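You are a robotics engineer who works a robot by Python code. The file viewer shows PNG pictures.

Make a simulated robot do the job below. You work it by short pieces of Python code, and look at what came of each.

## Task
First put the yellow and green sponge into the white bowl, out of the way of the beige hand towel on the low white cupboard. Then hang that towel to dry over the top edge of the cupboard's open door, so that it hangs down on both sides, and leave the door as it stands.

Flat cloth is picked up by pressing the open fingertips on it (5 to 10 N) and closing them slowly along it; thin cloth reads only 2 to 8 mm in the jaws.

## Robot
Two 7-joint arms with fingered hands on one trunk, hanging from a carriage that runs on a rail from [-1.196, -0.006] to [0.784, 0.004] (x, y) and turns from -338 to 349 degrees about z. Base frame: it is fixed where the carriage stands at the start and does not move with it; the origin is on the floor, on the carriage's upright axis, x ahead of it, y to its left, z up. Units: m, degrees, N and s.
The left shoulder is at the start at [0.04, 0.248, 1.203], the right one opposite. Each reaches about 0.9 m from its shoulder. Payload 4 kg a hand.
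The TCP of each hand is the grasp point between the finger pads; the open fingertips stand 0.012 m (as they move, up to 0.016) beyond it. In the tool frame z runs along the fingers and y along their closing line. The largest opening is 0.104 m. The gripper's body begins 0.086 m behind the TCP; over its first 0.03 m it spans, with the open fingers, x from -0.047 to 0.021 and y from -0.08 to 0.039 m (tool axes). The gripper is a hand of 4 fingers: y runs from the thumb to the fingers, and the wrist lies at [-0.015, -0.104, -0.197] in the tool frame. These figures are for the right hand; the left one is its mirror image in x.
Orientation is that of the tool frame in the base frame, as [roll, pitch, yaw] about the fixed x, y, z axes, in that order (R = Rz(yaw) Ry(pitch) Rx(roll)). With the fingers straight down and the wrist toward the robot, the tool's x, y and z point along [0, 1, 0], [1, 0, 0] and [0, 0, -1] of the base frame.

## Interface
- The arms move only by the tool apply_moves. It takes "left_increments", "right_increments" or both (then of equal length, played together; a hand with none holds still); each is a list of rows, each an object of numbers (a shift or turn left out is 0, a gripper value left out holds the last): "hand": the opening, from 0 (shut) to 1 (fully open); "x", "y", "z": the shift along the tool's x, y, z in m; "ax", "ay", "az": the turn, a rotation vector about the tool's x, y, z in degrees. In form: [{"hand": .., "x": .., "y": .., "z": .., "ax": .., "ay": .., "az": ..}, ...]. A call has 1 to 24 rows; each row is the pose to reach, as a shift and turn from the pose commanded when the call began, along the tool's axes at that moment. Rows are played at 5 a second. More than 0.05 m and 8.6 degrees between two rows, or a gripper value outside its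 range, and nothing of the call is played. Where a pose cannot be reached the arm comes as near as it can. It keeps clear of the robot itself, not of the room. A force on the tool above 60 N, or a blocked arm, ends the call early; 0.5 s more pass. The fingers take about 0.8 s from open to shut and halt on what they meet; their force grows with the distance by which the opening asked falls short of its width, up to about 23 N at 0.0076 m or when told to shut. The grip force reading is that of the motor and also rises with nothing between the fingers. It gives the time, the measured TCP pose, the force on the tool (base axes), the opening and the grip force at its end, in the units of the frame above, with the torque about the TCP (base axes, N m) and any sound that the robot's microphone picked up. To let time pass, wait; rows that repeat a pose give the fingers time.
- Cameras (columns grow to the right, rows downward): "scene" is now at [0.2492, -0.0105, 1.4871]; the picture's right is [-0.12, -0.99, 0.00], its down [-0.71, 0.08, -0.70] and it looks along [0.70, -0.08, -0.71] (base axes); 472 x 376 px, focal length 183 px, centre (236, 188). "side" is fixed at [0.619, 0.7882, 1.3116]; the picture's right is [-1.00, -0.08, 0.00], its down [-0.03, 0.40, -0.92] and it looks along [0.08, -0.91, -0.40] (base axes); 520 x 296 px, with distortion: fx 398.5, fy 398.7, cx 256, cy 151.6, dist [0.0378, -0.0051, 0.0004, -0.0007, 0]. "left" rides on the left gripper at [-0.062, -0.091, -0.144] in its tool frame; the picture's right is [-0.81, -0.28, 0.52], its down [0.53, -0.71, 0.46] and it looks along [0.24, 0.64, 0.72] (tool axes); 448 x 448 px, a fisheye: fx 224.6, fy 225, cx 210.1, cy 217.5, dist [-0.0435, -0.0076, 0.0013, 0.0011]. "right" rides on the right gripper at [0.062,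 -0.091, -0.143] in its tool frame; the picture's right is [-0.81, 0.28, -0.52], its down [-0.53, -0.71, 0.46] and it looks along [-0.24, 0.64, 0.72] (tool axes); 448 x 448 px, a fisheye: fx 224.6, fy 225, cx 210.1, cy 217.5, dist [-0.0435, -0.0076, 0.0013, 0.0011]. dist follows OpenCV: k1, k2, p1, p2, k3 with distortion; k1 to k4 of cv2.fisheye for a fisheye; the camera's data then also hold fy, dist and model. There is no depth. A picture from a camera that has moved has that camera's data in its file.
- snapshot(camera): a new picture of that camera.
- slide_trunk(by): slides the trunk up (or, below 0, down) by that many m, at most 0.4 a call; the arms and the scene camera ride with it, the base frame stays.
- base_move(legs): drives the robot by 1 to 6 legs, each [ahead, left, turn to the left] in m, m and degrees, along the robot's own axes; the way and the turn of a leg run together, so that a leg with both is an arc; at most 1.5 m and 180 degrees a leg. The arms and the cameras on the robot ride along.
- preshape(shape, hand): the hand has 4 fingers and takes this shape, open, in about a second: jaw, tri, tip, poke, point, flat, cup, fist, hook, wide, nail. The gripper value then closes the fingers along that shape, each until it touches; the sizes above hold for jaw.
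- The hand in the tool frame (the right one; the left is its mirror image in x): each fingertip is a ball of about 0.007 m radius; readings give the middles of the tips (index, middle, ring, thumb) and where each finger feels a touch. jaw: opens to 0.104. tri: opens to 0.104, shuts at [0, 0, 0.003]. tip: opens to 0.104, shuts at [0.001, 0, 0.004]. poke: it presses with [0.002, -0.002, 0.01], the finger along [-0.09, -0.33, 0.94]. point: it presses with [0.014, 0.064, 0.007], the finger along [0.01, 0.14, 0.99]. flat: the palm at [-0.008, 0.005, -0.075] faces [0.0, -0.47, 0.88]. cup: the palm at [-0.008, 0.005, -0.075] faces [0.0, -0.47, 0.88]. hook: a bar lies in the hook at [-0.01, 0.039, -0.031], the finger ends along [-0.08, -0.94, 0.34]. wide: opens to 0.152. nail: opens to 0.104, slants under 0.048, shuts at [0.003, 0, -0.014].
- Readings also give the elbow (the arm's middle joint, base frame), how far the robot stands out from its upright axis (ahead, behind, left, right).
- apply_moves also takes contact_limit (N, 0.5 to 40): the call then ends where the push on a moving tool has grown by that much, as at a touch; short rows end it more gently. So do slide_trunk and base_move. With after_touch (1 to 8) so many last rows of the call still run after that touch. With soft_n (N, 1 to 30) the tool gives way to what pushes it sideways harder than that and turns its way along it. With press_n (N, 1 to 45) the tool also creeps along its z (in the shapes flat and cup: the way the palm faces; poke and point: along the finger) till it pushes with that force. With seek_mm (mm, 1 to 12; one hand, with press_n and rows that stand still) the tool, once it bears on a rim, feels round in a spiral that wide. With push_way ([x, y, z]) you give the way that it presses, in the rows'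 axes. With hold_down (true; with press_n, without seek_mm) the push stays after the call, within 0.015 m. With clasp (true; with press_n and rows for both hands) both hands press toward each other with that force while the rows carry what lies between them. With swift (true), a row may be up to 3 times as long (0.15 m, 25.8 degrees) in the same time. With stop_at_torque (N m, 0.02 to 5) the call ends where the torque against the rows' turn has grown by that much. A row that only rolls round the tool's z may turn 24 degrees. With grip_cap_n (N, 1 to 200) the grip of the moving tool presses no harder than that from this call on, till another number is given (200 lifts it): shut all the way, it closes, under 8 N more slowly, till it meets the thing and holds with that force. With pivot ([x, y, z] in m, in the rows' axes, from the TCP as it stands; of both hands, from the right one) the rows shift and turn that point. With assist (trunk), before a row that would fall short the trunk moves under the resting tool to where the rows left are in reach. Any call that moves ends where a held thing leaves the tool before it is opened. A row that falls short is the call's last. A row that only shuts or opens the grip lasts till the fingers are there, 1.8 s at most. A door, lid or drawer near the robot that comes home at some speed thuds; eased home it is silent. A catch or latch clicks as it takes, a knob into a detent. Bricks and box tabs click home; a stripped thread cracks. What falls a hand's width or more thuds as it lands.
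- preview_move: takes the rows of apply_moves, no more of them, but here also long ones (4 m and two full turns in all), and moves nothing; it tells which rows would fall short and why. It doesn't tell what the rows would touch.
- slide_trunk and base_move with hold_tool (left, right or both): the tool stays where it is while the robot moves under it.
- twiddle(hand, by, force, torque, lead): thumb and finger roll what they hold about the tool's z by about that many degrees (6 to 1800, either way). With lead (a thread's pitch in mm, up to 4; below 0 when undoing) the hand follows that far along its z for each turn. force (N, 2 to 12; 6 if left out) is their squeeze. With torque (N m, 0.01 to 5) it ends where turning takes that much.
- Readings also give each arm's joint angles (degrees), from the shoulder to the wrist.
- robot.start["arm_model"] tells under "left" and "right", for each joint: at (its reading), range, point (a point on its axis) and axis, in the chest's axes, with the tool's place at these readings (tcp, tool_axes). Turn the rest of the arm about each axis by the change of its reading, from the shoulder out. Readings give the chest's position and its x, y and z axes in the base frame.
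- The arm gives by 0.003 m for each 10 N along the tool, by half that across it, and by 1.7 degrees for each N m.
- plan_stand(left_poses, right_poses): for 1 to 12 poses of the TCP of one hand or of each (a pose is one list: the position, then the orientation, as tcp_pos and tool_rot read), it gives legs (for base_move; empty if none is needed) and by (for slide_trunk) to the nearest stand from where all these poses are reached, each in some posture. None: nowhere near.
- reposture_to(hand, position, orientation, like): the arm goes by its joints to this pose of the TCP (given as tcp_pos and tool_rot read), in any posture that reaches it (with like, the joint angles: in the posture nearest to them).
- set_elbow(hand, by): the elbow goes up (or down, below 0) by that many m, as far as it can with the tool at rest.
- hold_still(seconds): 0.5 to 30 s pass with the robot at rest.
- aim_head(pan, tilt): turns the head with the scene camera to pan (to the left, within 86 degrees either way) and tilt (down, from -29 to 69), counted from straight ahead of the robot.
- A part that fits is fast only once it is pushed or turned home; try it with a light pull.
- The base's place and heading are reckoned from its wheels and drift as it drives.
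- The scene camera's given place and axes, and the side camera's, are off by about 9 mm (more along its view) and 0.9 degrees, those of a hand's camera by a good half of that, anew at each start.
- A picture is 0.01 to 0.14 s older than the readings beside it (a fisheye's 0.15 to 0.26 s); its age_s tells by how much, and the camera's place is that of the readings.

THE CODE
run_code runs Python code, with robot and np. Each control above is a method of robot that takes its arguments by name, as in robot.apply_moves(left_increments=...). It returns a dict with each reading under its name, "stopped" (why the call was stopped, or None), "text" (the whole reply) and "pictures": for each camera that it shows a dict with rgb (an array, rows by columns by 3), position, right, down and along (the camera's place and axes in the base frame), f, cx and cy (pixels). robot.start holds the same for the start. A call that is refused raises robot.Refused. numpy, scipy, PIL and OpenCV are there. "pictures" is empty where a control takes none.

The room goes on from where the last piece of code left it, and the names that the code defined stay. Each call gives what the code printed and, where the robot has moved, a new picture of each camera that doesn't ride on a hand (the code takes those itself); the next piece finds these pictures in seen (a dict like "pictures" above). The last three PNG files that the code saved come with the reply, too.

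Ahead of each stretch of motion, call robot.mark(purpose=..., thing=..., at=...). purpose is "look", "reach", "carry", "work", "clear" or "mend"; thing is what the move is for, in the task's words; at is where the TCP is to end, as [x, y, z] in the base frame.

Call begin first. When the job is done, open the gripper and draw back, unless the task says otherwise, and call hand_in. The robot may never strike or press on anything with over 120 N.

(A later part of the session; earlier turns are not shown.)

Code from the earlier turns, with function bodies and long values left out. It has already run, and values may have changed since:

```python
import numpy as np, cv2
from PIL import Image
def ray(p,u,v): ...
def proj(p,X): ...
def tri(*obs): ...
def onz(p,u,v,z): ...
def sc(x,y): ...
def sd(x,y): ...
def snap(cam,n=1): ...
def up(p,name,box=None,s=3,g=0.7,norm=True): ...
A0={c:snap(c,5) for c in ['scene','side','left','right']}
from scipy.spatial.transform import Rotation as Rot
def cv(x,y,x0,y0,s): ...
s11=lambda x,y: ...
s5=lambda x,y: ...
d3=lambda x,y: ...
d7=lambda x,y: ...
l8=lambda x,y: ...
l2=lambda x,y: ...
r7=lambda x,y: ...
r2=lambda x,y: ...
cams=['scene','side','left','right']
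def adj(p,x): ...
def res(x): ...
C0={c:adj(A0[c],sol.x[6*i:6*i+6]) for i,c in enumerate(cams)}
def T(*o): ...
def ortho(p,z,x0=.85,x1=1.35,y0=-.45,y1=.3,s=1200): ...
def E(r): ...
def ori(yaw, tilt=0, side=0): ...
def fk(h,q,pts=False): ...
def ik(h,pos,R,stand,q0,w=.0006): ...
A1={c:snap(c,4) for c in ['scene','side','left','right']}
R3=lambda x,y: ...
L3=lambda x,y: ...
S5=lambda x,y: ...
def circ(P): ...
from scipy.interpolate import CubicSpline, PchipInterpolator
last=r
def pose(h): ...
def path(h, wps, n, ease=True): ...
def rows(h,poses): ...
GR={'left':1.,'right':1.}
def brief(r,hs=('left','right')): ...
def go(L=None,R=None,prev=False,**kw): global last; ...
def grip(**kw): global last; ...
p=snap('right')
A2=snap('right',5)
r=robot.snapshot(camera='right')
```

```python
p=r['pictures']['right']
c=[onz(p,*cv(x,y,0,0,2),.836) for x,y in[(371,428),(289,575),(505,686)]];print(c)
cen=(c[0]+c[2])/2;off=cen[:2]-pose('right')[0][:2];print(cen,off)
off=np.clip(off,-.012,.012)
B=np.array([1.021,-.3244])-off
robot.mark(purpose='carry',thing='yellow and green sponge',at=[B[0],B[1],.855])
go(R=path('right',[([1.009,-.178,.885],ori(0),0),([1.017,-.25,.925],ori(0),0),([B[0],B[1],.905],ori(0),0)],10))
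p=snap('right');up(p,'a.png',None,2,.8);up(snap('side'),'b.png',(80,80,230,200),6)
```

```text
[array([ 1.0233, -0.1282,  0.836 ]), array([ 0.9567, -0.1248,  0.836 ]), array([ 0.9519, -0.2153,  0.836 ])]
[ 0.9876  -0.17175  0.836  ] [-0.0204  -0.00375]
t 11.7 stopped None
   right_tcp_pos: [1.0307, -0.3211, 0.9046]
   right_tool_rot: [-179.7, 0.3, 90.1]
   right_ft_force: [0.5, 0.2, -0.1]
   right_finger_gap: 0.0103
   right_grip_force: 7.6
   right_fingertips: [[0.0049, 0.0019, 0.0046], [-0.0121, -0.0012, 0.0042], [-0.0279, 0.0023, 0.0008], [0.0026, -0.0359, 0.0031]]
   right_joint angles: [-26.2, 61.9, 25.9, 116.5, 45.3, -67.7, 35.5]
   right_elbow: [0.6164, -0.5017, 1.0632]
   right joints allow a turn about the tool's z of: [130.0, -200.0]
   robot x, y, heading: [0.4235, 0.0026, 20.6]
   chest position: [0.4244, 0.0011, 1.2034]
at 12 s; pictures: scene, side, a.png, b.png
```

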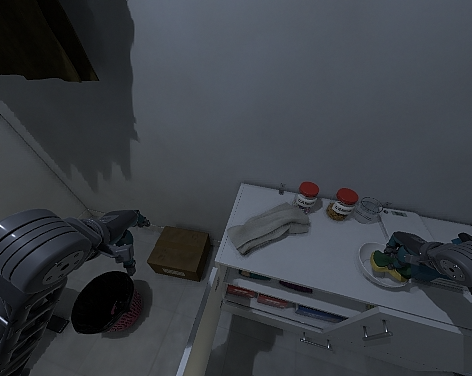

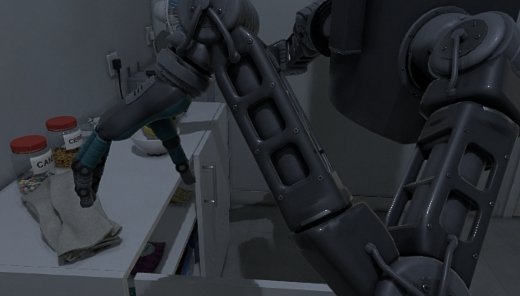

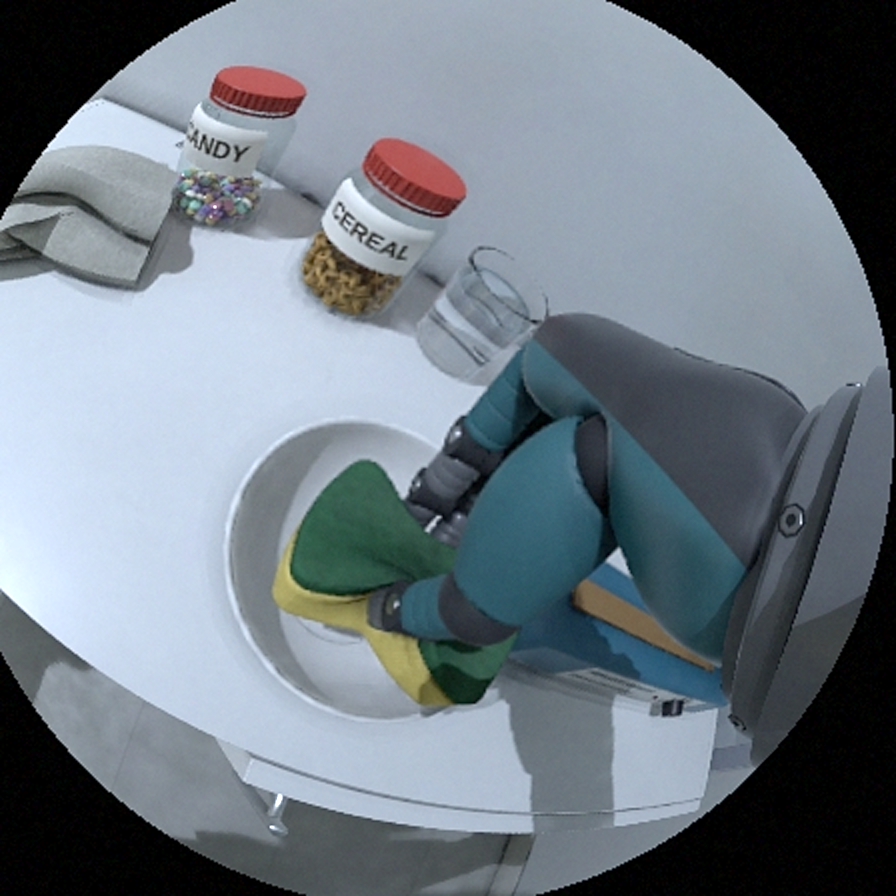

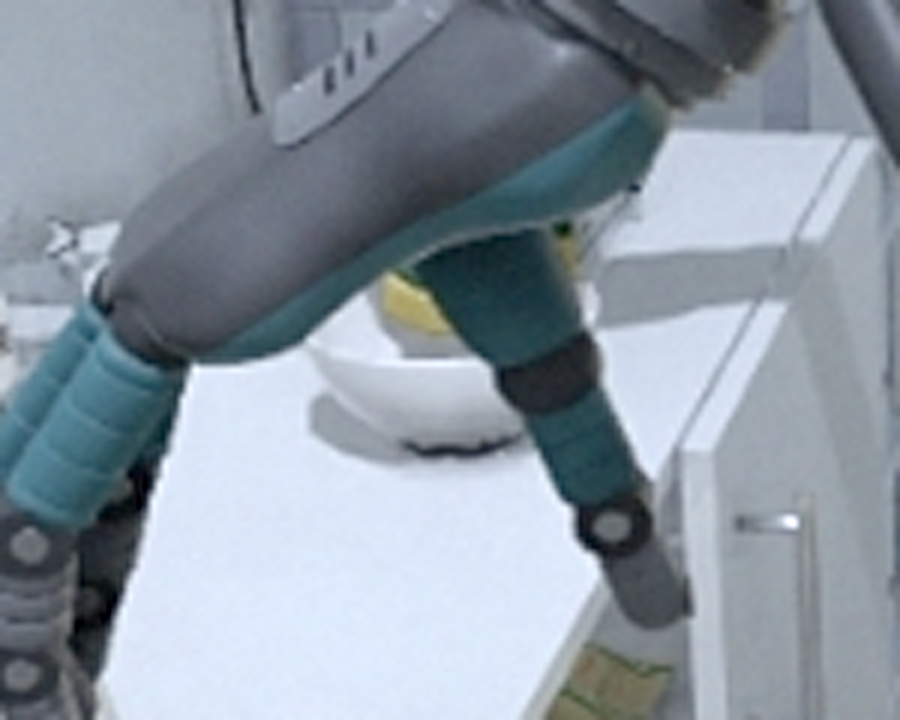

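```python
A3=p
go(R=path('right',[([1.038,-.320,.885],ori(0),0),([1.038,-.320,.853],ori(0),0)],5),contact_limit=2.5)
p=snap('right');up(p,'a.png',None,2,.8);up(snap('side'),'b.png',(80,80,230,200),6)
```

```text
t 14.2 stopped None
   right_tcp_pos: [1.0399, -0.3201, 0.8532]
   right_tool_rot: [179.8, 0.2, 90.2]
   right_ft_force: [0.9, -0.3, 0.2]
   right_finger_gap: 0.0101
   right_grip_force: 7.8
   right_fingertips: [[0.0049, 0.0019, 0.0046], [-0.0121, -0.0012, 0.0042], [-0.0279, 0.0023, 0.0008], [0.0026, -0.0359, 0.0031]]
   right_joint angles: [-23.6, 61.3, 16.8, 111.7, 40.6, -60.6, 37.5]
   right_elbow: [0.6243, -0.4964, 1.0563]
   right joints allow a turn about the tool's z of: [140.0, -200.0]
   robot x, y, heading: [0.4235, 0.0026, 20.6]
   chest position: [0.4246, 0.0011, 1.2031]
at 14 s; pictures: scene, side, a.png, b.png
```

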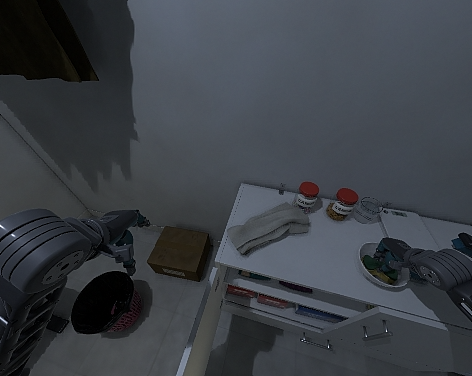

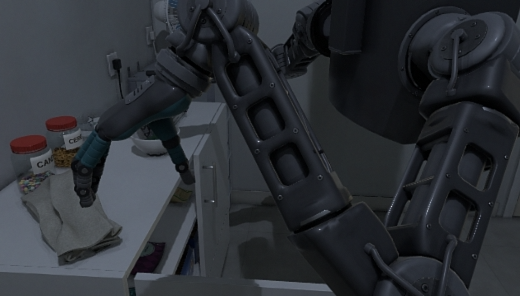

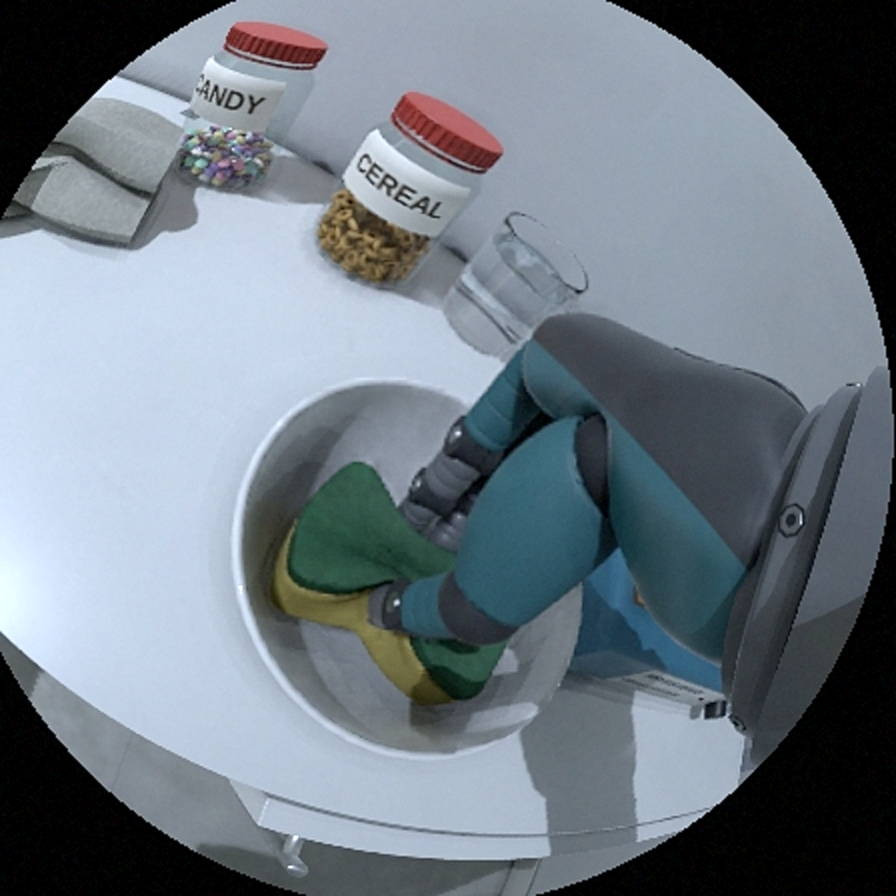

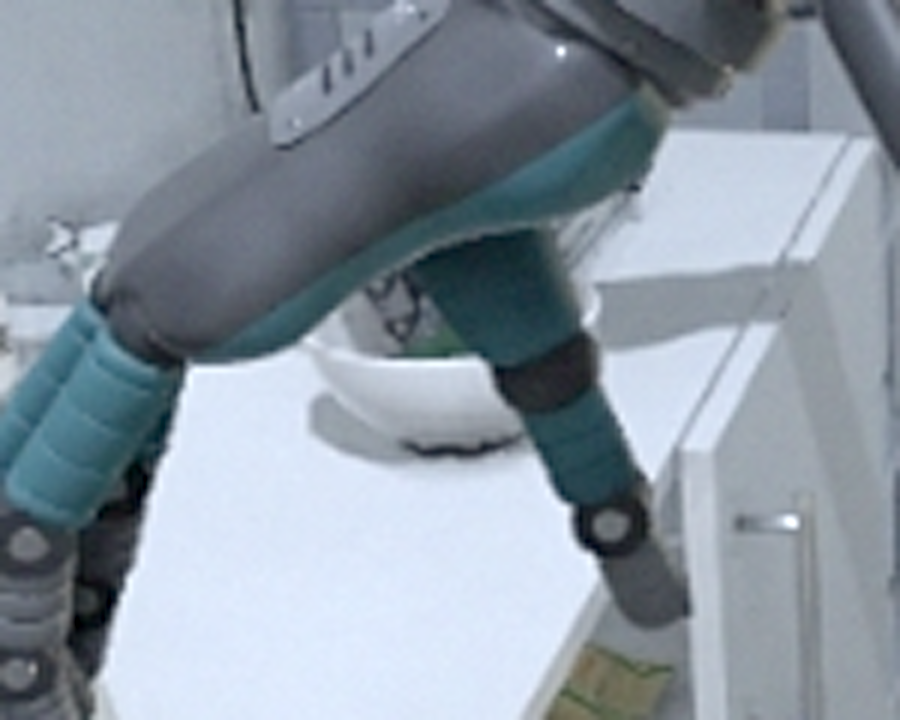

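```python
robot.mark(purpose='clear',thing='yellow and green sponge',at=[1.025,-.30,.95])
O=ori(0)
W=[([1.038,-.32,.853],O,.25),([1.033,-.32,.853],O,.45),([1.027,-.32,.853],O,.62),([1.023,-.32,.854],O,.72),([1.022,-.32,.858],O,.74),([1.022,-.32,.875],O,.74),([1.022,-.319,.90],O,.74),([1.023,-.313,.93],ori(2),.74),([1.025,-.30,.95],ori(5),.74)]
go(R=W,grip_cap_n=200)
A4=snap('right',3);up(A4,'a.png',None,2,.8)
up(A0['side'],'b.png',(40,205,135,275),14,1)
up(A1['left'],'c.png',(315,85,430,210),10,1.3)
```

```text
t 16.5 stopped None
   right_tcp_pos: [1.0234, -0.2982, 0.9488]
   right_tool_rot: [179.8, -0.2, 94.6]
   right_ft_force: [0.7, -0.2, -0.9]
   right_finger_gap: 0.0774
   right_grip_force: 0.1
   right_fingertips: [[0.0062, 0.0451, 0.004], [-0.0111, 0.0461, 0.0032], [-0.0268, 0.0456, -0.0001], [-0.0004, -0.0476, 0.0036]]
   right_joint angles: [-26.0, 64.8, 30.3, 120.5, 51.3, -71.2, 33.7]
   right_elbow: [0.6266, -0.5075, 1.0762]
   right joints allow a turn about the tool's z of: [70.0, -200.0]
   robot x, y, heading: [0.4235, 0.0026, 20.6]
   chest position: [0.4247, 0.0022, 1.2016]
at 17 s; pictures: scene, side, a.png, b.png, c.png
```

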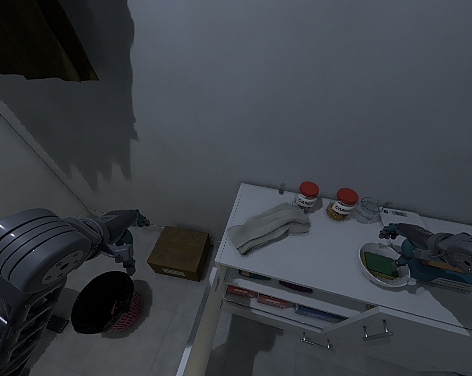

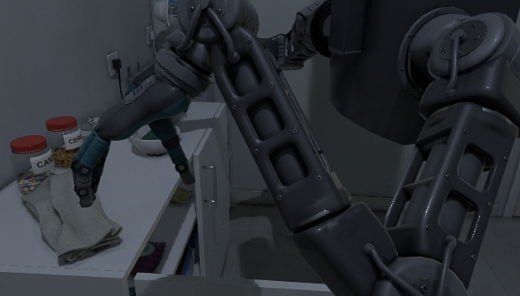

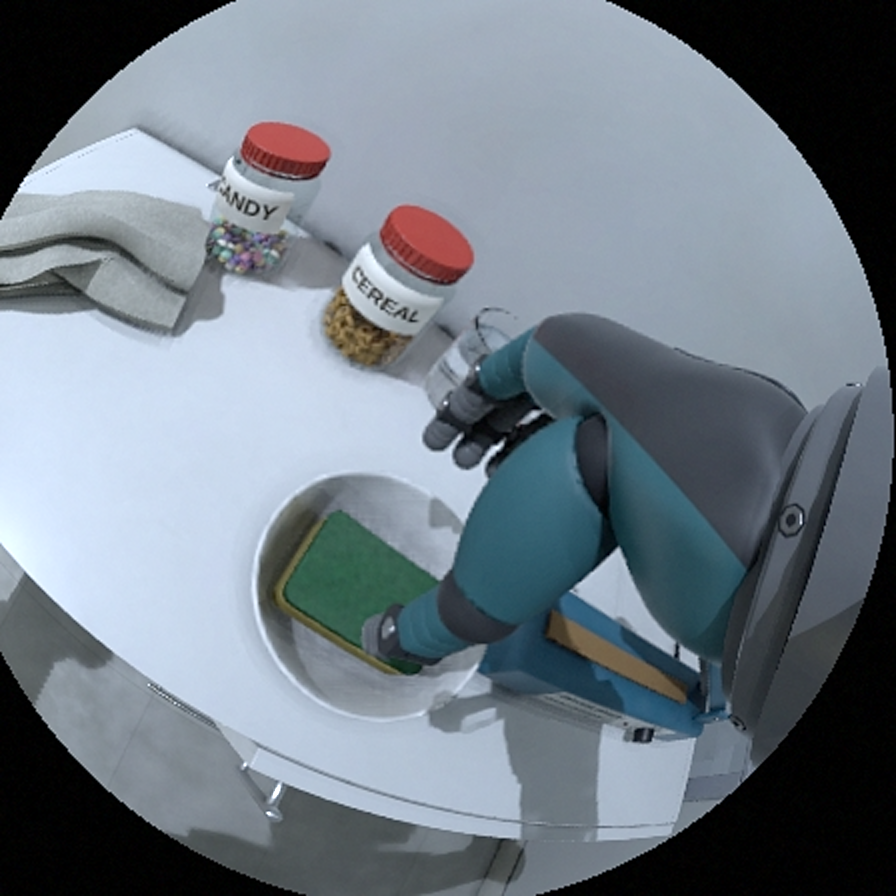

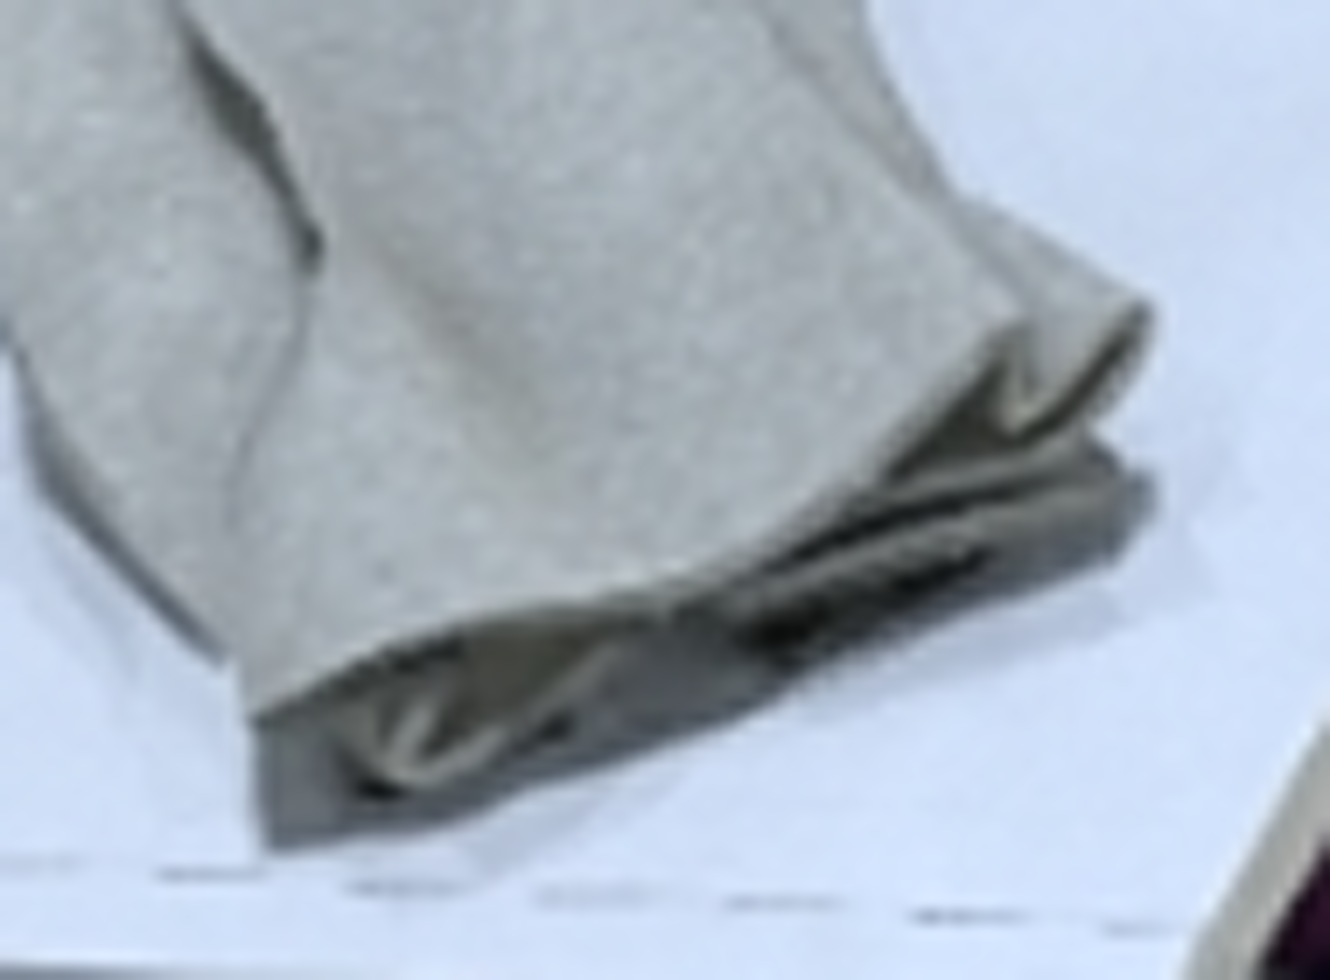

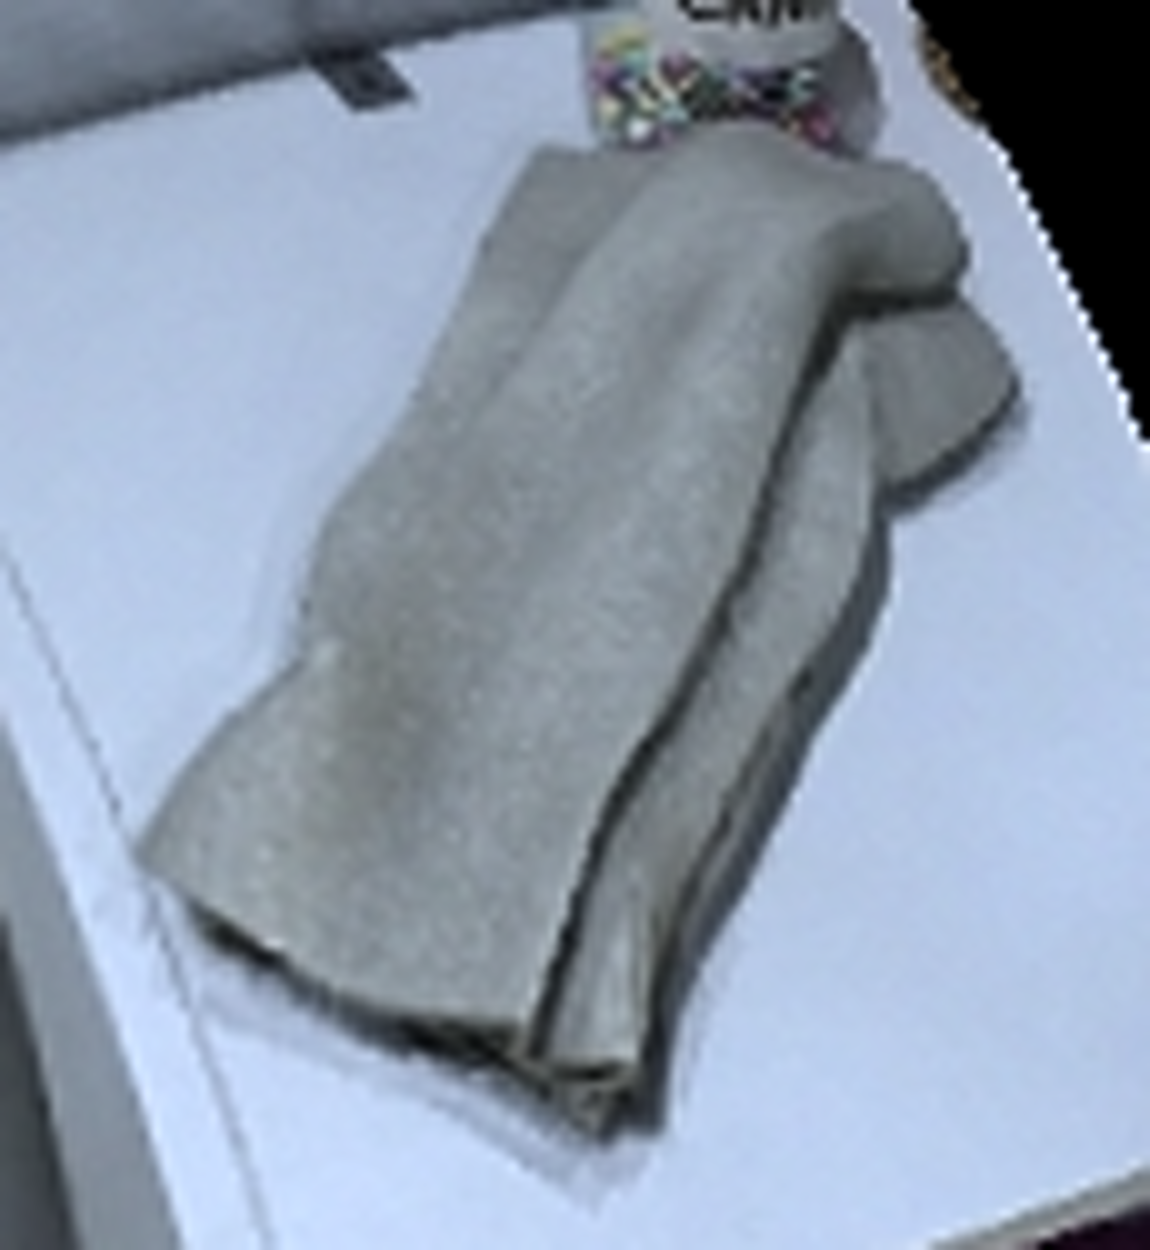

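```python
def camcorr(A,C):
    Rm=np.array([A['right'],A['down'],A['along']]).T;Rc=np.array([C['right'],C['down'],C['along']]).T
    return Rm.T@(C['position']-A['position']),np.linalg.inv(Rm)@Rc
CC={c:camcorr(A0[c],C0[c]) for c in cams}
def cor(p,c):
    q=dict(p);Rm=np.array([p['right'],p['down'],p['along']]).T
    q['position']=p['position']+Rm@CC[c][0];Rc=Rm@CC[c][1];q['right'],q['down'],q['along']=Rc.T;return q
def dens(pts,n=300):
    pts=np.array(pts,float);s=np.r_[0,np.cumsum(np.linalg.norm(np.diff(pts,axis=0),axis=1))]
    return PchipInterpolator(s,pts)(np.linspace(0,s[-1],n))
def match(pa,ca,pb,cb):
    RB=[ray(pb,*q) for q in dens(cb)];out=[]
    for q in ca:
        o,d=ray(pa,*q);best=None
        for (o2,d2),qb in zip(RB,dens(cb)):
            n=np.cross(d,d2);e=abs((o2-o)@n)/np.linalg.norm(n)
            if best is None or e<best[0]:best=(e,qb)
        out.append(tri((pa,*q),(pb,*best[1])))
    return out
pL=cor(A1['left'],'left');pR1=cor(A1['right'],'right');pR2=cor(A2,'right')
cL=[cv(x,y,315,85,10) for x,y in[(525,1025),(575,880),(620,780),(680,680),(740,560),(770,450),(810,340),(840,290),(900,295),(960,280)]]
c2=[cv(x,y,0,30,6) for x,y in[(80,345),(300,322),(450,297),(600,283),(700,288),(800,335),(900,410),(1000,490),(1130,585)]]
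c1=[cv(x,y,0,0,3) for x,y in[(26,525),(90,533),(150,558),(220,587),(300,599),(370,613),(430,640),(480,690),(540,725)]]
print('A2-L');[print(x) for x in match(pR2,c2,pL,cL)]
print('A1-L');[print(x) for x in match(pR1,c1,pL,cL)]
print('second fold')
cL2=[cv(x,y,315,85,10) for x,y in[(635,1060),(660,930),(720,820),(790,690),(850,580),(872,500),(868,380),(850,325)]]
c22=[cv(x,y,0,30,6) for x,y in[(10,500),(150,485),(320,490),(450,455),(560,425),(700,420),(780,405)]]
[print(x) for x in match(pR2,c22,pL,cL2)]
print('back corners',tri((pL,*cv(138,862,315,85,10)),(C0['side'],*cv(252,718,40,205,14))),tri((pL,*cv(538,148,315,85,10)),(C0['side'],*cv(150,615,0,110,7))))
print('FL top',tri((pL,*cv(522,1025,315,85,10)),(C0['side'],*cv(1015,320,40,205,14))),'FL2',tri((pL,*cv(635,1060,315,85,10)),(C0['side'],*cv(1148,303,40,205,14))))
```

```text
A2-L
(array([1.0249, 0.0858, 0.8509]), [0.0, 0.0])
(array([1.0529, 0.0521, 0.8523]), [0.0001, 0.0001])
(array([1.0719, 0.0333, 0.856 ]), [0.0001, 0.0001])
(array([1.089 , 0.0137, 0.8604]), [0.0001, 0.0001])
(array([ 1.1   , -0.    ,  0.8617]), [0.0001, 0.0001])
(array([ 1.1157, -0.0148,  0.8536]), [0.0002, 0.0002])
(array([ 1.1366, -0.032 ,  0.8375]), [0.0, 0.0])
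(array([ 1.1607, -0.0525,  0.8187]), [0.0, 0.0])
(array([ 1.1513, -0.0883,  0.822 ]), [0.0, 0.0])
A1-L
(array([0.9488, 0.1631, 0.8599]), [0.0, 0.0])
(array([0.9827, 0.1324, 0.8622]), [0.0, 0.0])
(array([1.0099, 0.1056, 0.8511]), [0.0, 0.0])
(array([1.0385, 0.0716, 0.8445]), [0.0, 0.0])
(array([1.0351, 0.0034, 0.9304]), [0.0001, 0.0001])
(array([ 1.0761, -0.004 ,  0.8936]), [0.0, 0.0])
(array([ 1.1095, -0.0233,  0.8648]), [0.0, 0.0])
(array([ 1.1246, -0.0573,  0.8463]), [0.0, 0.0])
(array([ 1.1622, -0.0924,  0.8115]), [0.0, 0.0])
second fold
(array([1.006 , 0.0806, 0.8322]), [0.0, 0.0])
(array([1.0239, 0.0566, 0.8335]), [0.0, 0.0])
(array([1.043 , 0.0296, 0.8327]), [0.0, 0.0])
(array([1.0557, 0.0112, 0.8414]), [0.0, 0.0])
(array([ 1.0696e+00, -1.0000e-04,  8.4580e-01]), [0.0, 0.0])
(array([ 1.0905, -0.0145,  0.8447]), [0.0001, 0.0001])
(array([ 1.1032, -0.0222,  0.8467]), [0.0001, 0.0001])
back corners (array([1.0279, 0.2232, 0.8386]), [0.0022, 0.0022]) (array([1.2433, 0.0049, 0.8243]), [0.0006, 0.0006])
FL top (array([0.9472, 0.1653, 0.8654]), [0.0014, 0.0014]) FL2 (array([0.9405, 0.1415, 0.8526]), [0.0007, 0.0007])
at 17 s; pictures: none, as the robot has not moved
```

```python
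nv=np.array([np.cos(np.radians(41)),np.sin(np.radians(41)),0])
FL=np.array([.977,.137,.861]);FR=np.array([1.108,-.012,.858])
GL=FL+.018*nv-[0,0,.008];GRt=FR+.018*nv-[0,0,.008]
OL=ori(36,45);OR=ori(46,45)
preL=GL-.06*OL.apply([0,0,1]);preR=GRt-.06*OR.apply([0,0,1])
print(GL,GRt,preL,preR)
PL=path('left',[([.885,.22,1.0],ori(29,25),.6),(preL,OL,.42)],14)
PR=path('right',[([1.055,-.15,.965],ori(27,22),.55),(preR,OR,.42)],14)
go(PL,PR,prev=True)
qL=np.array([41,3,-75,84,-32,-92,87.]);qR=np.array([16,44,-26,95,36,-19,11.])
for st in[(.12,40,1.3),(.15,45,1.3),(.18,55,1.3),(.2,65,1.3)]:
    print(st)
    for y,z in[(.15,1.25),(.2,.96),(.34,.76)]:
        print('  L',y,z,ik('left',[.51,y,z],ori(60,0),st,qL)[:4])
        print('  R',y,z,ik('right',[.71,y,z],ori(80,0),st,qR)[:4])
```

```text
[0.99058477 0.14880906 0.853     ] [ 1.12158477e+00 -1.90937478e-04  8.50000000e-01] [0.95626109 0.12387145 0.89542641] [ 1.09211291 -0.03070994  0.89242641]
every row is in reach
left fingertips at the last pose, as now bent (base frame): [[0.996, 0.145, 0.935], [0.987, 0.16, 0.935], [0.975, 0.172, 0.938], [0.925, 0.101, 0.853]]
right fingertips at the last pose, as now bent (base frame): [[1.112, -0.002, 0.922], [1.125, -0.014, 0.923], [1.135, -0.027, 0.925], [1.071, -0.054, 0.858]]
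(0.12, 40, 1.3)
  L 0.15 1.25 (array([ 107.,   -5.,  -80.,   96.,   74., -115.,  114.]), np.float64(0.0), np.float64(0.1), array([0.26, 0.37, 1.4 ]))
  R 0.15 1.25 (array([ 61.,  49., -27., 102.,  78., -95.,  -1.]), np.float64(0.0), np.float64(0.0), array([ 0.62, -0.21,  1.22]))
  L 0.2 0.96 (array([  32.,   -5.,  -64.,   99.,  -11., -112.,   77.]), np.float64(0.0), np.float64(0.0), array([0.16, 0.29, 1.03]))
  R 0.2 0.96 (array([ 34.,  45., -37.,  97.,  61., -64., -10.]), np.float64(0.0), np.float64(0.0), array([ 0.57, -0.23,  1.11]))
  L 0.34 0.76 (array([ 30.,   9., -65.,  76.,  -7., -77.,  84.]), np.float64(0.0), np.float64(0.0), array([0.11, 0.34, 1.02]))
  R 0.34 0.76 (array([ 43.,   8., -38.,  39.,  52., -42., -36.]), np.float64(0.0), np.float64(0.1), array([ 0.51, -0.03,  1.08]))
(0.15, 45, 1.3)
  L 0.15 1.25 (array([ 107.,   -7.,  -78.,   99.,   75., -115.,  115.]), np.float64(0.0), np.float64(0.1), array([0.27, 0.37, 1.4 ]))
  R 0.15 1.25 (array([ 55.,  58., -22., 112.,  82., -94.,   5.]), np.float64(0.0), np.float64(0.0), array([ 0.66, -0.22,  1.22]))
  L 0.2 0.96 (array([  30.,   -5.,  -68.,  102.,  -11., -112.,   76.]), np.float64(0.0), np.float64(0.0), array([0.16, 0.29, 1.03]))
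  R 0.2 0.96 (array([ 26.,  54., -34., 107.,  60., -60.,  -1.]), np.float64(0.0), np.float64(0.0), array([ 0.61, -0.24,  1.13]))
  L 0.34 0.76 (array([ 29.,   9., -68.,  79.,  -7., -77.,  82.]), np.float64(0.0), np.float64(0.0), array([0.11, 0.34, 1.02]))
  R 0.34 0.76 (array([ 35.,  19., -43.,  57.,  49., -42., -19.]), np.float64(0.0), np.float64(0.0), array([ 0.56, -0.07,  1.06]))
(0.18, 55, 1.3)
  L 0.15 1.25 (array([ 105.,  -13.,  -75.,  100.,   72., -115.,  111.]), np.float64(0.0), np.float64(0.1), array([0.25, 0.36, 1.39]))
  R 0.15 1.25 (array([ 23.,  76.,   9., 125.,  90., -88.,  12.]), np.float64(0.0), np.float64(0.0), array([ 0.7 , -0.24,  1.25]))
  L 0.2 0.96 (array([  30.,   -8.,  -73.,  103.,  -11., -110.,   74.]), np.float64(0.0), np.float64(0.0), array([0.15, 0.27, 1.03]))
  R 0.2 0.96 (array([  9.,  75., -26., 120.,  60., -47.,  15.]), np.float64(0.0), np.float64(0.0), array([ 0.68, -0.25,  1.21]))
  L 0.34 0.76 (array([ 30.,   4., -72.,  77.,  -7., -74.,  78.]), np.float64(0.0), np.float64(0.0), array([0.1 , 0.31, 1.02]))
  R 0.34 0.76 (array([ 24.,  34., -41.,  76.,  43., -41.,  -2.]), np.float64(0.0), np.float64(0.0), array([ 0.62, -0.09,  1.05]))
(0.2, 65, 1.3)
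  L 0.15 1.25 (array([ 103.,  -20.,  -72.,  100.,   69., -115.,  106.]), np.float64(0.0), np.float64(0.1), array([0.24, 0.34, 1.38]))
  R 0.15 1.25 (array([  10.,   58.,   39.,  134.,   83., -112.,   13.]), np.float64(0.0), np.float64(0.0), array([ 0.72, -0.14,  1.15]))
  L 0.2 0.96 (array([  29.,  -11.,  -78.,  102.,   -9., -108.,   71.]), np.float64(0.0), np.float64(0.0), array([0.14, 0.25, 1.03]))
  R 0.2 0.96 (array([ 17., 102., -49., 130.,  47., -26.,  45.]), np.float64(0.0), np.float64(0.0), array([ 0.74, -0.2 ,  1.35]))
  L 0.34 0.76 (array([ 30.,  -2., -76.,  73.,  -7., -70.,  74.]), np.float64(0.0), np.float64(0.0), array([0.1 , 0.28, 1.02]))
  R 0.34 0.76 (array([ 11.,  46., -34.,  88.,  38., -38.,  12.]), np.float64(0.0), np.float64(0.0), array([ 0.67, -0.1 ,  1.07]))
at 17 s; pictures: scene, side
```

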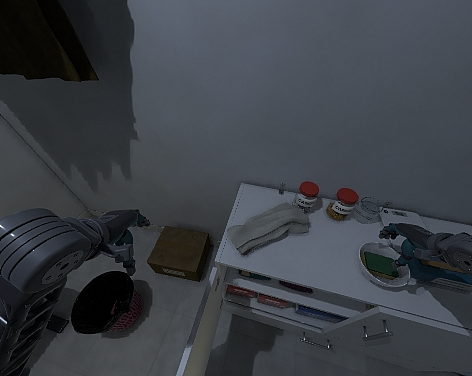

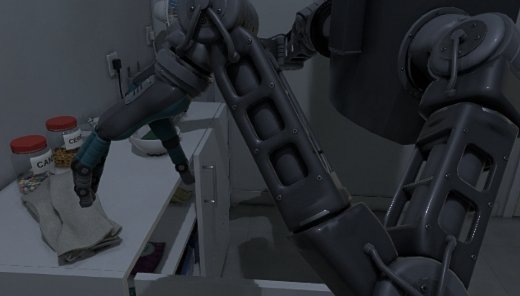

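```python
robot.mark(purpose='reach',thing='beige hand towel',at=[float(x) for x in GRt.round(3)])
go(PL,PR)
A5={c:snap(c,4) for c in cams}
up(A5['left'],'a.png',None,3,.9);up(A5['right'],'b.png',None,3,.9);up(A5['side'],'c.png',(0,100,220,290),6,1)
```

```text
t 19.8 stopped None
   left_tcp_pos: [0.9564, 0.1241, 0.8953]
   left_tool_rot: [134.9, 0.2, 126.0]
   left_ft_force: [-0.1, -0.4, 0.8]
   left_finger_gap: 0.0427
   left_grip_force: 0.1
   left_fingertips: [[-0.0064, 0.0295, 0.0044], [0.0114, 0.0278, 0.0034], [0.0267, 0.0305, -0.0001], [-0.0002, -0.0294, 0.003]]
   left_joint angles: [42.5, 2.0, -82.3, 88.9, -40.0, -97.7, 88.3]
   left_elbow: [0.5863, 0.3091, 0.9665]
   right_tcp_pos: [1.0915, -0.0298, 0.8934]
   right_tool_rot: [135.2, -0.2, 136.0]
   right_ft_force: [-0.8, -0.2, -1.0]
   right_finger_gap: 0.0437
   right_grip_force: 0.2
   right_fingertips: [[0.0052, 0.0283, 0.0044], [-0.0106, 0.0286, 0.0038], [-0.0267, 0.0298, -0.0005], [-0.0002, -0.0303, 0.003]]
   right_joint angles: [10.3, 54.4, -28.1, 102.0, 34.4, -2.8, 18.4]
   right_elbow: [0.6968, -0.4323, 1.0103]
   left joints allow a turn about the tool's z of: [280.0, -40.0]
   right joints allow a turn about the tool's z of: [60.0, -270.0]
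   robot x, y, heading: [0.4235, 0.0026, 20.6]
   chest position: [0.4251, 0.0025, 1.2027]
at 20 s; pictures: scene, side, a.png, b.png, c.png
```

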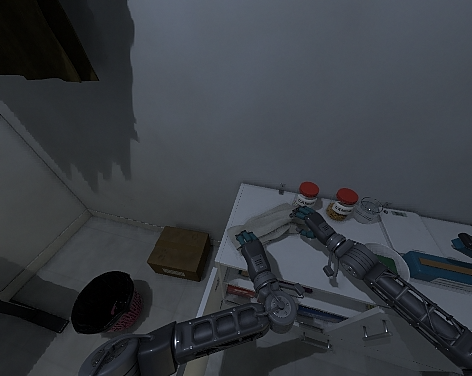

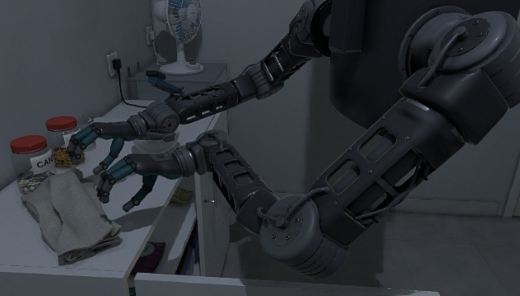

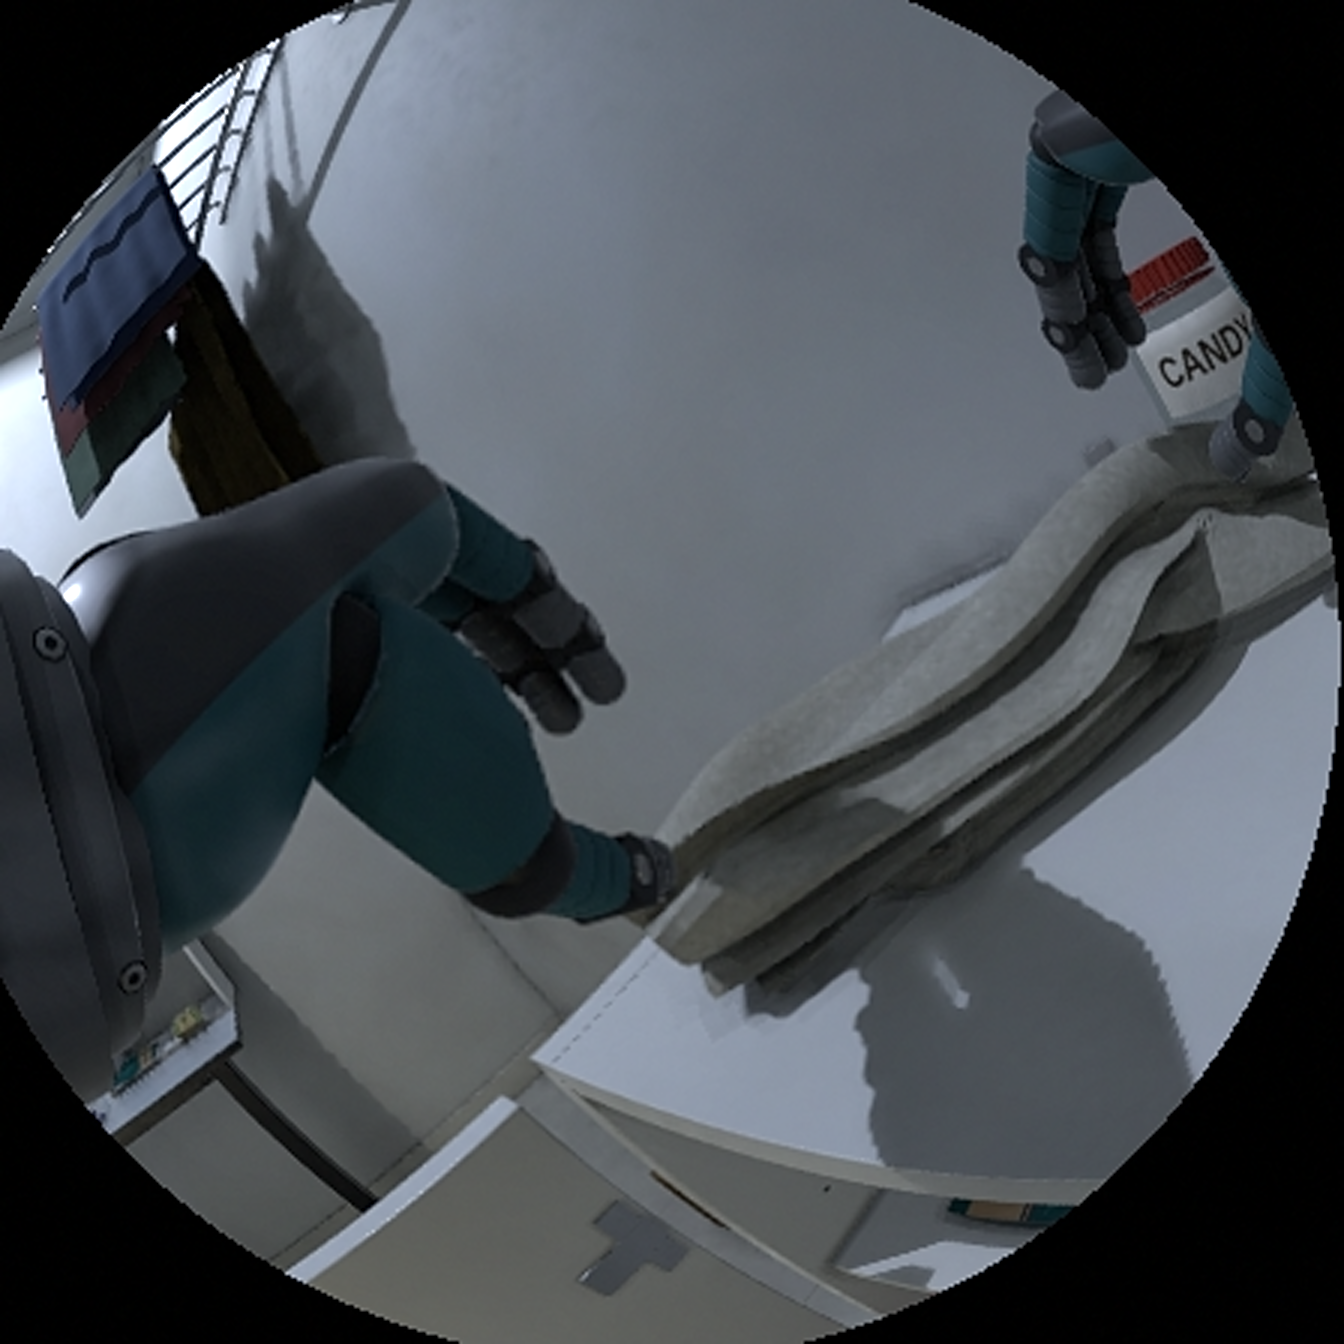

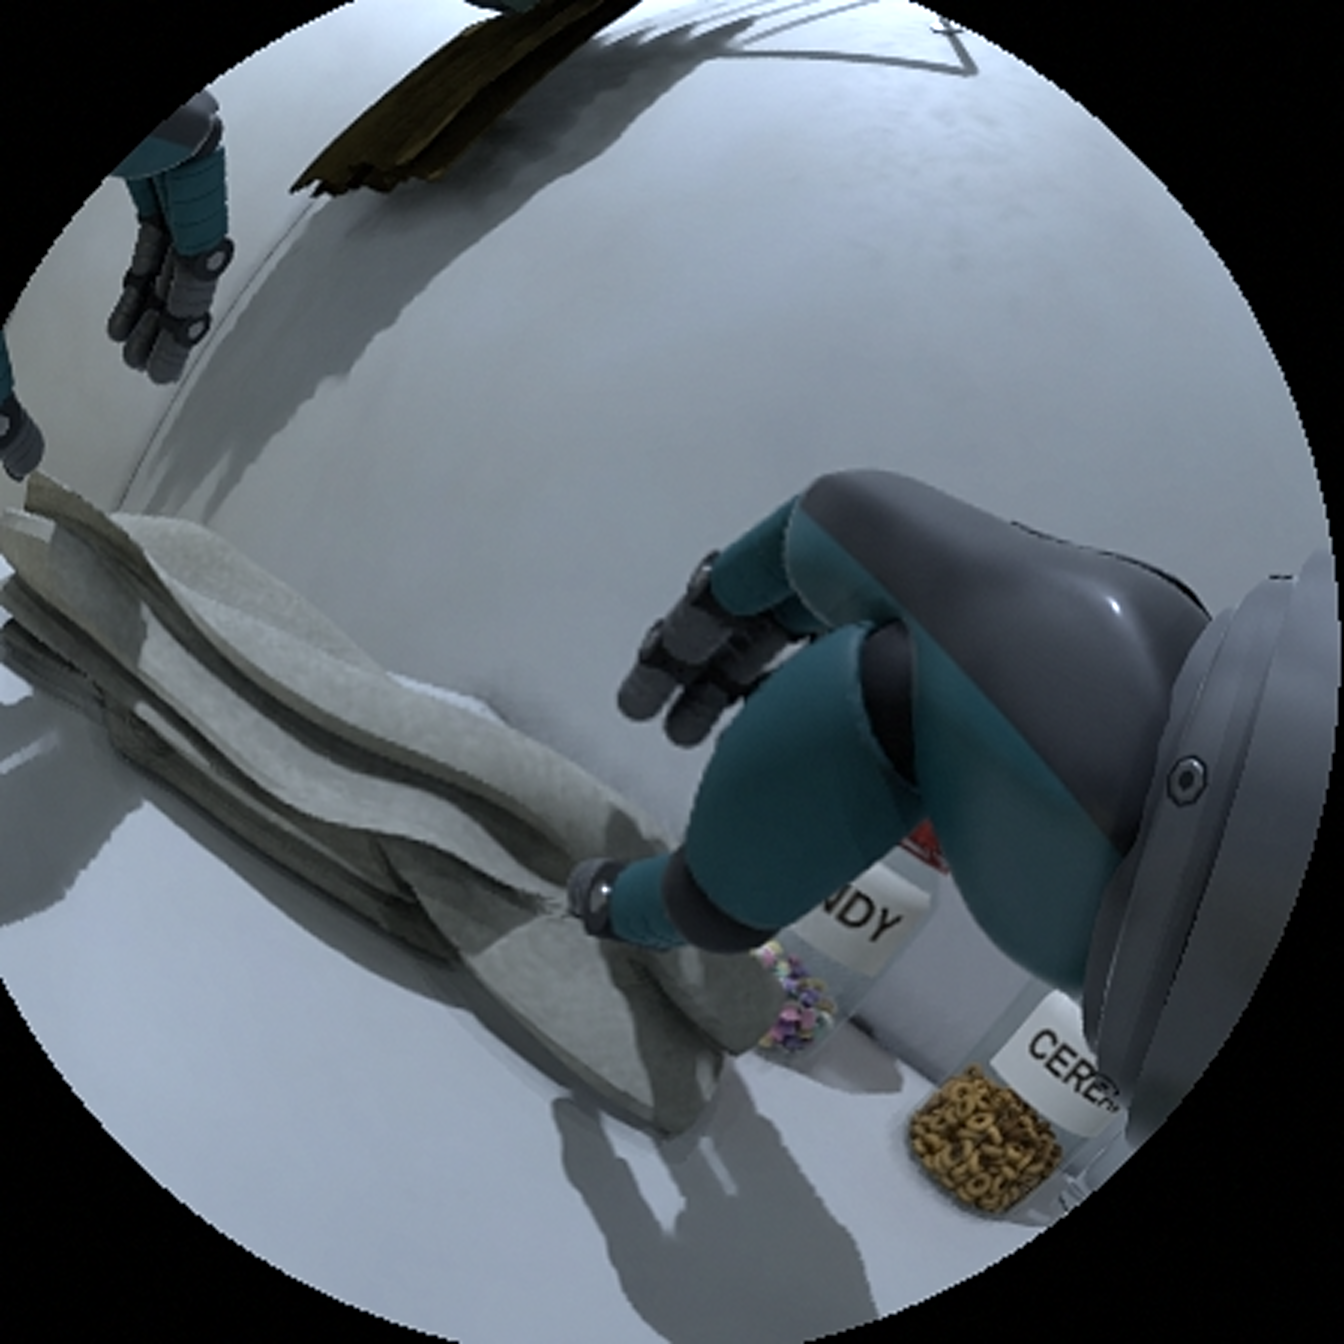

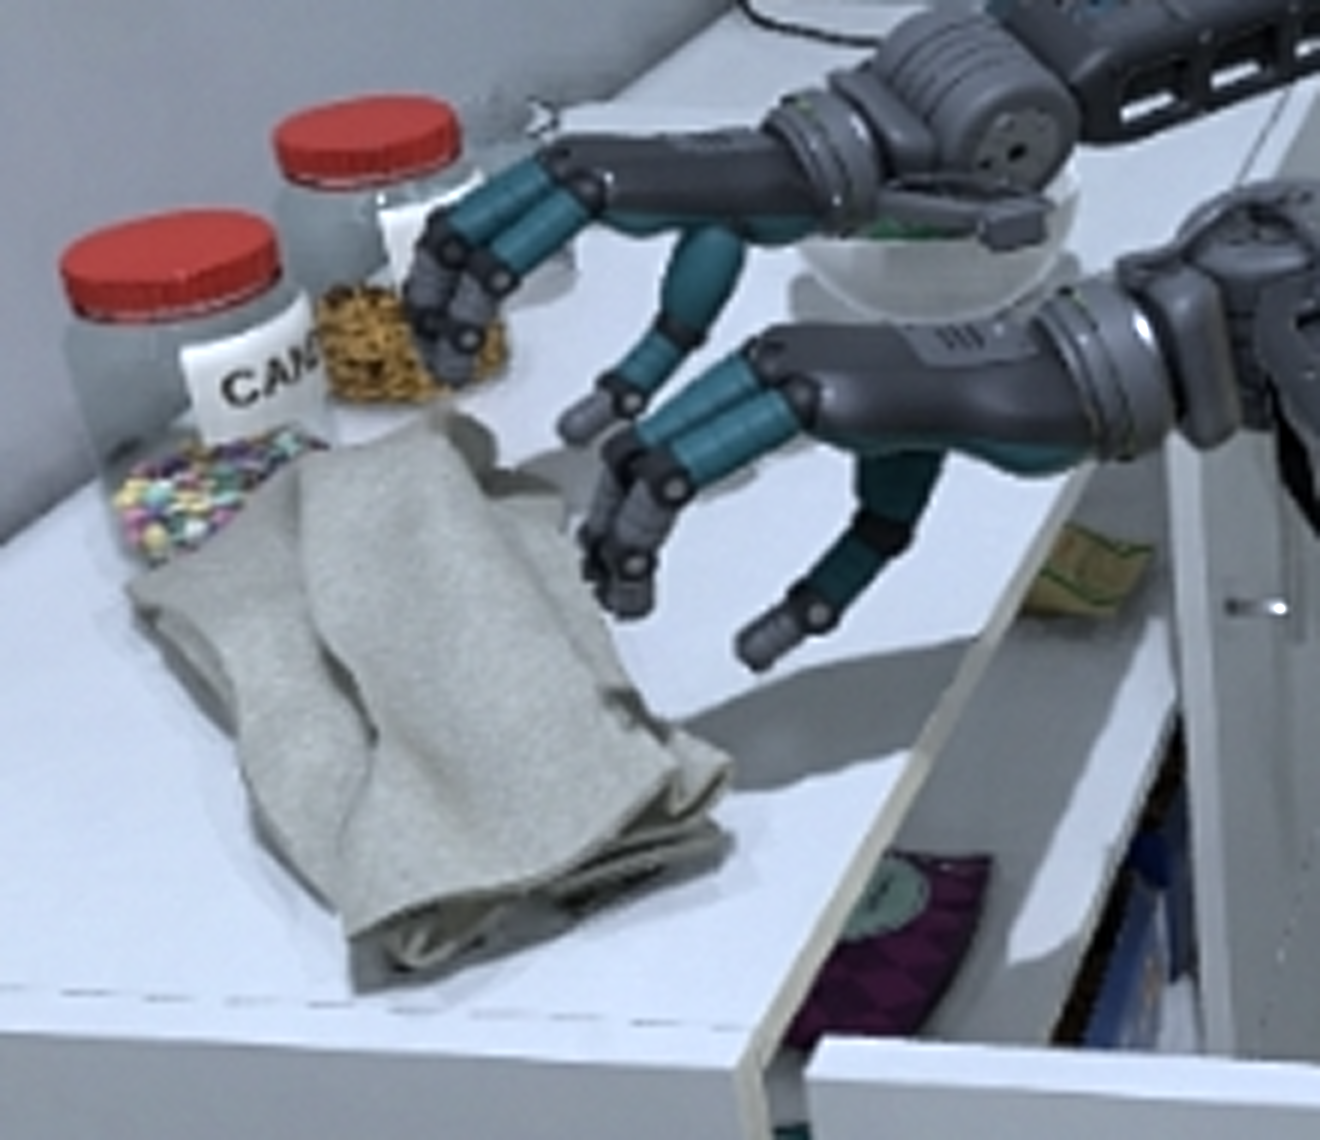

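```python
def tips(h):
    p,R=pose(h);return p+R.apply(np.array(last[h+'_fingertips']))
def over(p,name,sets,box=None,s=3,g=.9):
    up(p,name,box,s,g);im=np.array(Image.open(name));b=box or(0,0)
    for pts,col in sets:
        for u,v in proj(p,pts):cv2.circle(im,(int((u-b[0]+.5)*s),int((v-b[1]+.5)*s)),4,col,-1)
    Image.fromarray(im).save(name)
fold=np.array([(0.948,0.164,0.863),(0.983,0.132,0.862),(1.01,0.105,0.851),(1.04,0.07,0.848),(1.07,0.033,0.856),(1.10,0,0.862),(1.1157,-0.0148,0.8536),(1.125,-.057,.846)])
sets=[(np.r_[tips('left'),tips('right')],(255,0,0)),(fold,(0,255,0))]
pl=cor(A5['left'],'left');pr=cor(A5['right'],'right')
over(pl,'a.png',sets,(170,100,448,350),5);over(pr,'b.png',sets,(0,100,280,390),5);over(cor(A5['side'],'side'),'c.png',sets,(0,120,170,280),7)
cl=[cv(x,y,0,0,3) for x,y in[(672,848),(720,812),(780,782),(850,752),(920,708),(990,660),(1050,595),(1110,525),(1170,487),(1215,482)]]
cr=[cv(x,y,0,0,3) for x,y in[(38,470),(80,497),(130,540),(180,605),(240,668),(320,715),(400,750),(470,780),(530,815),(575,862)]]
for x in match(pl,cl,pr,cr):print(x)
```

```text
(array([1.0042, 0.1975, 0.8382]), [0.0, 0.0])
(array([0.9723, 0.1179, 0.867 ]), [0.0004, 0.0004])
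(array([0.948 , 0.0664, 0.8842]), [0.0, 0.0])
(array([1.0034, 0.092 , 0.8595]), [0.0, 0.0])
(array([1.2477, 0.2124, 0.7584]), [0.0, 0.0])
(array([0.9935, 0.0348, 0.8752]), [0.0, 0.0])
(array([1.1061, 0.0465, 0.8457]), [0.0, 0.0])
(array([ 0.9603, -0.0096,  0.9008]), [0.0, 0.0])
(array([ 0.9641, -0.0216,  0.9008]), [0.0, 0.0])
(array([ 0.9764, -0.0299,  0.8958]), [0.0011, 0.0011])
at 20 s; pictures: a.png, b.png, c.png
```

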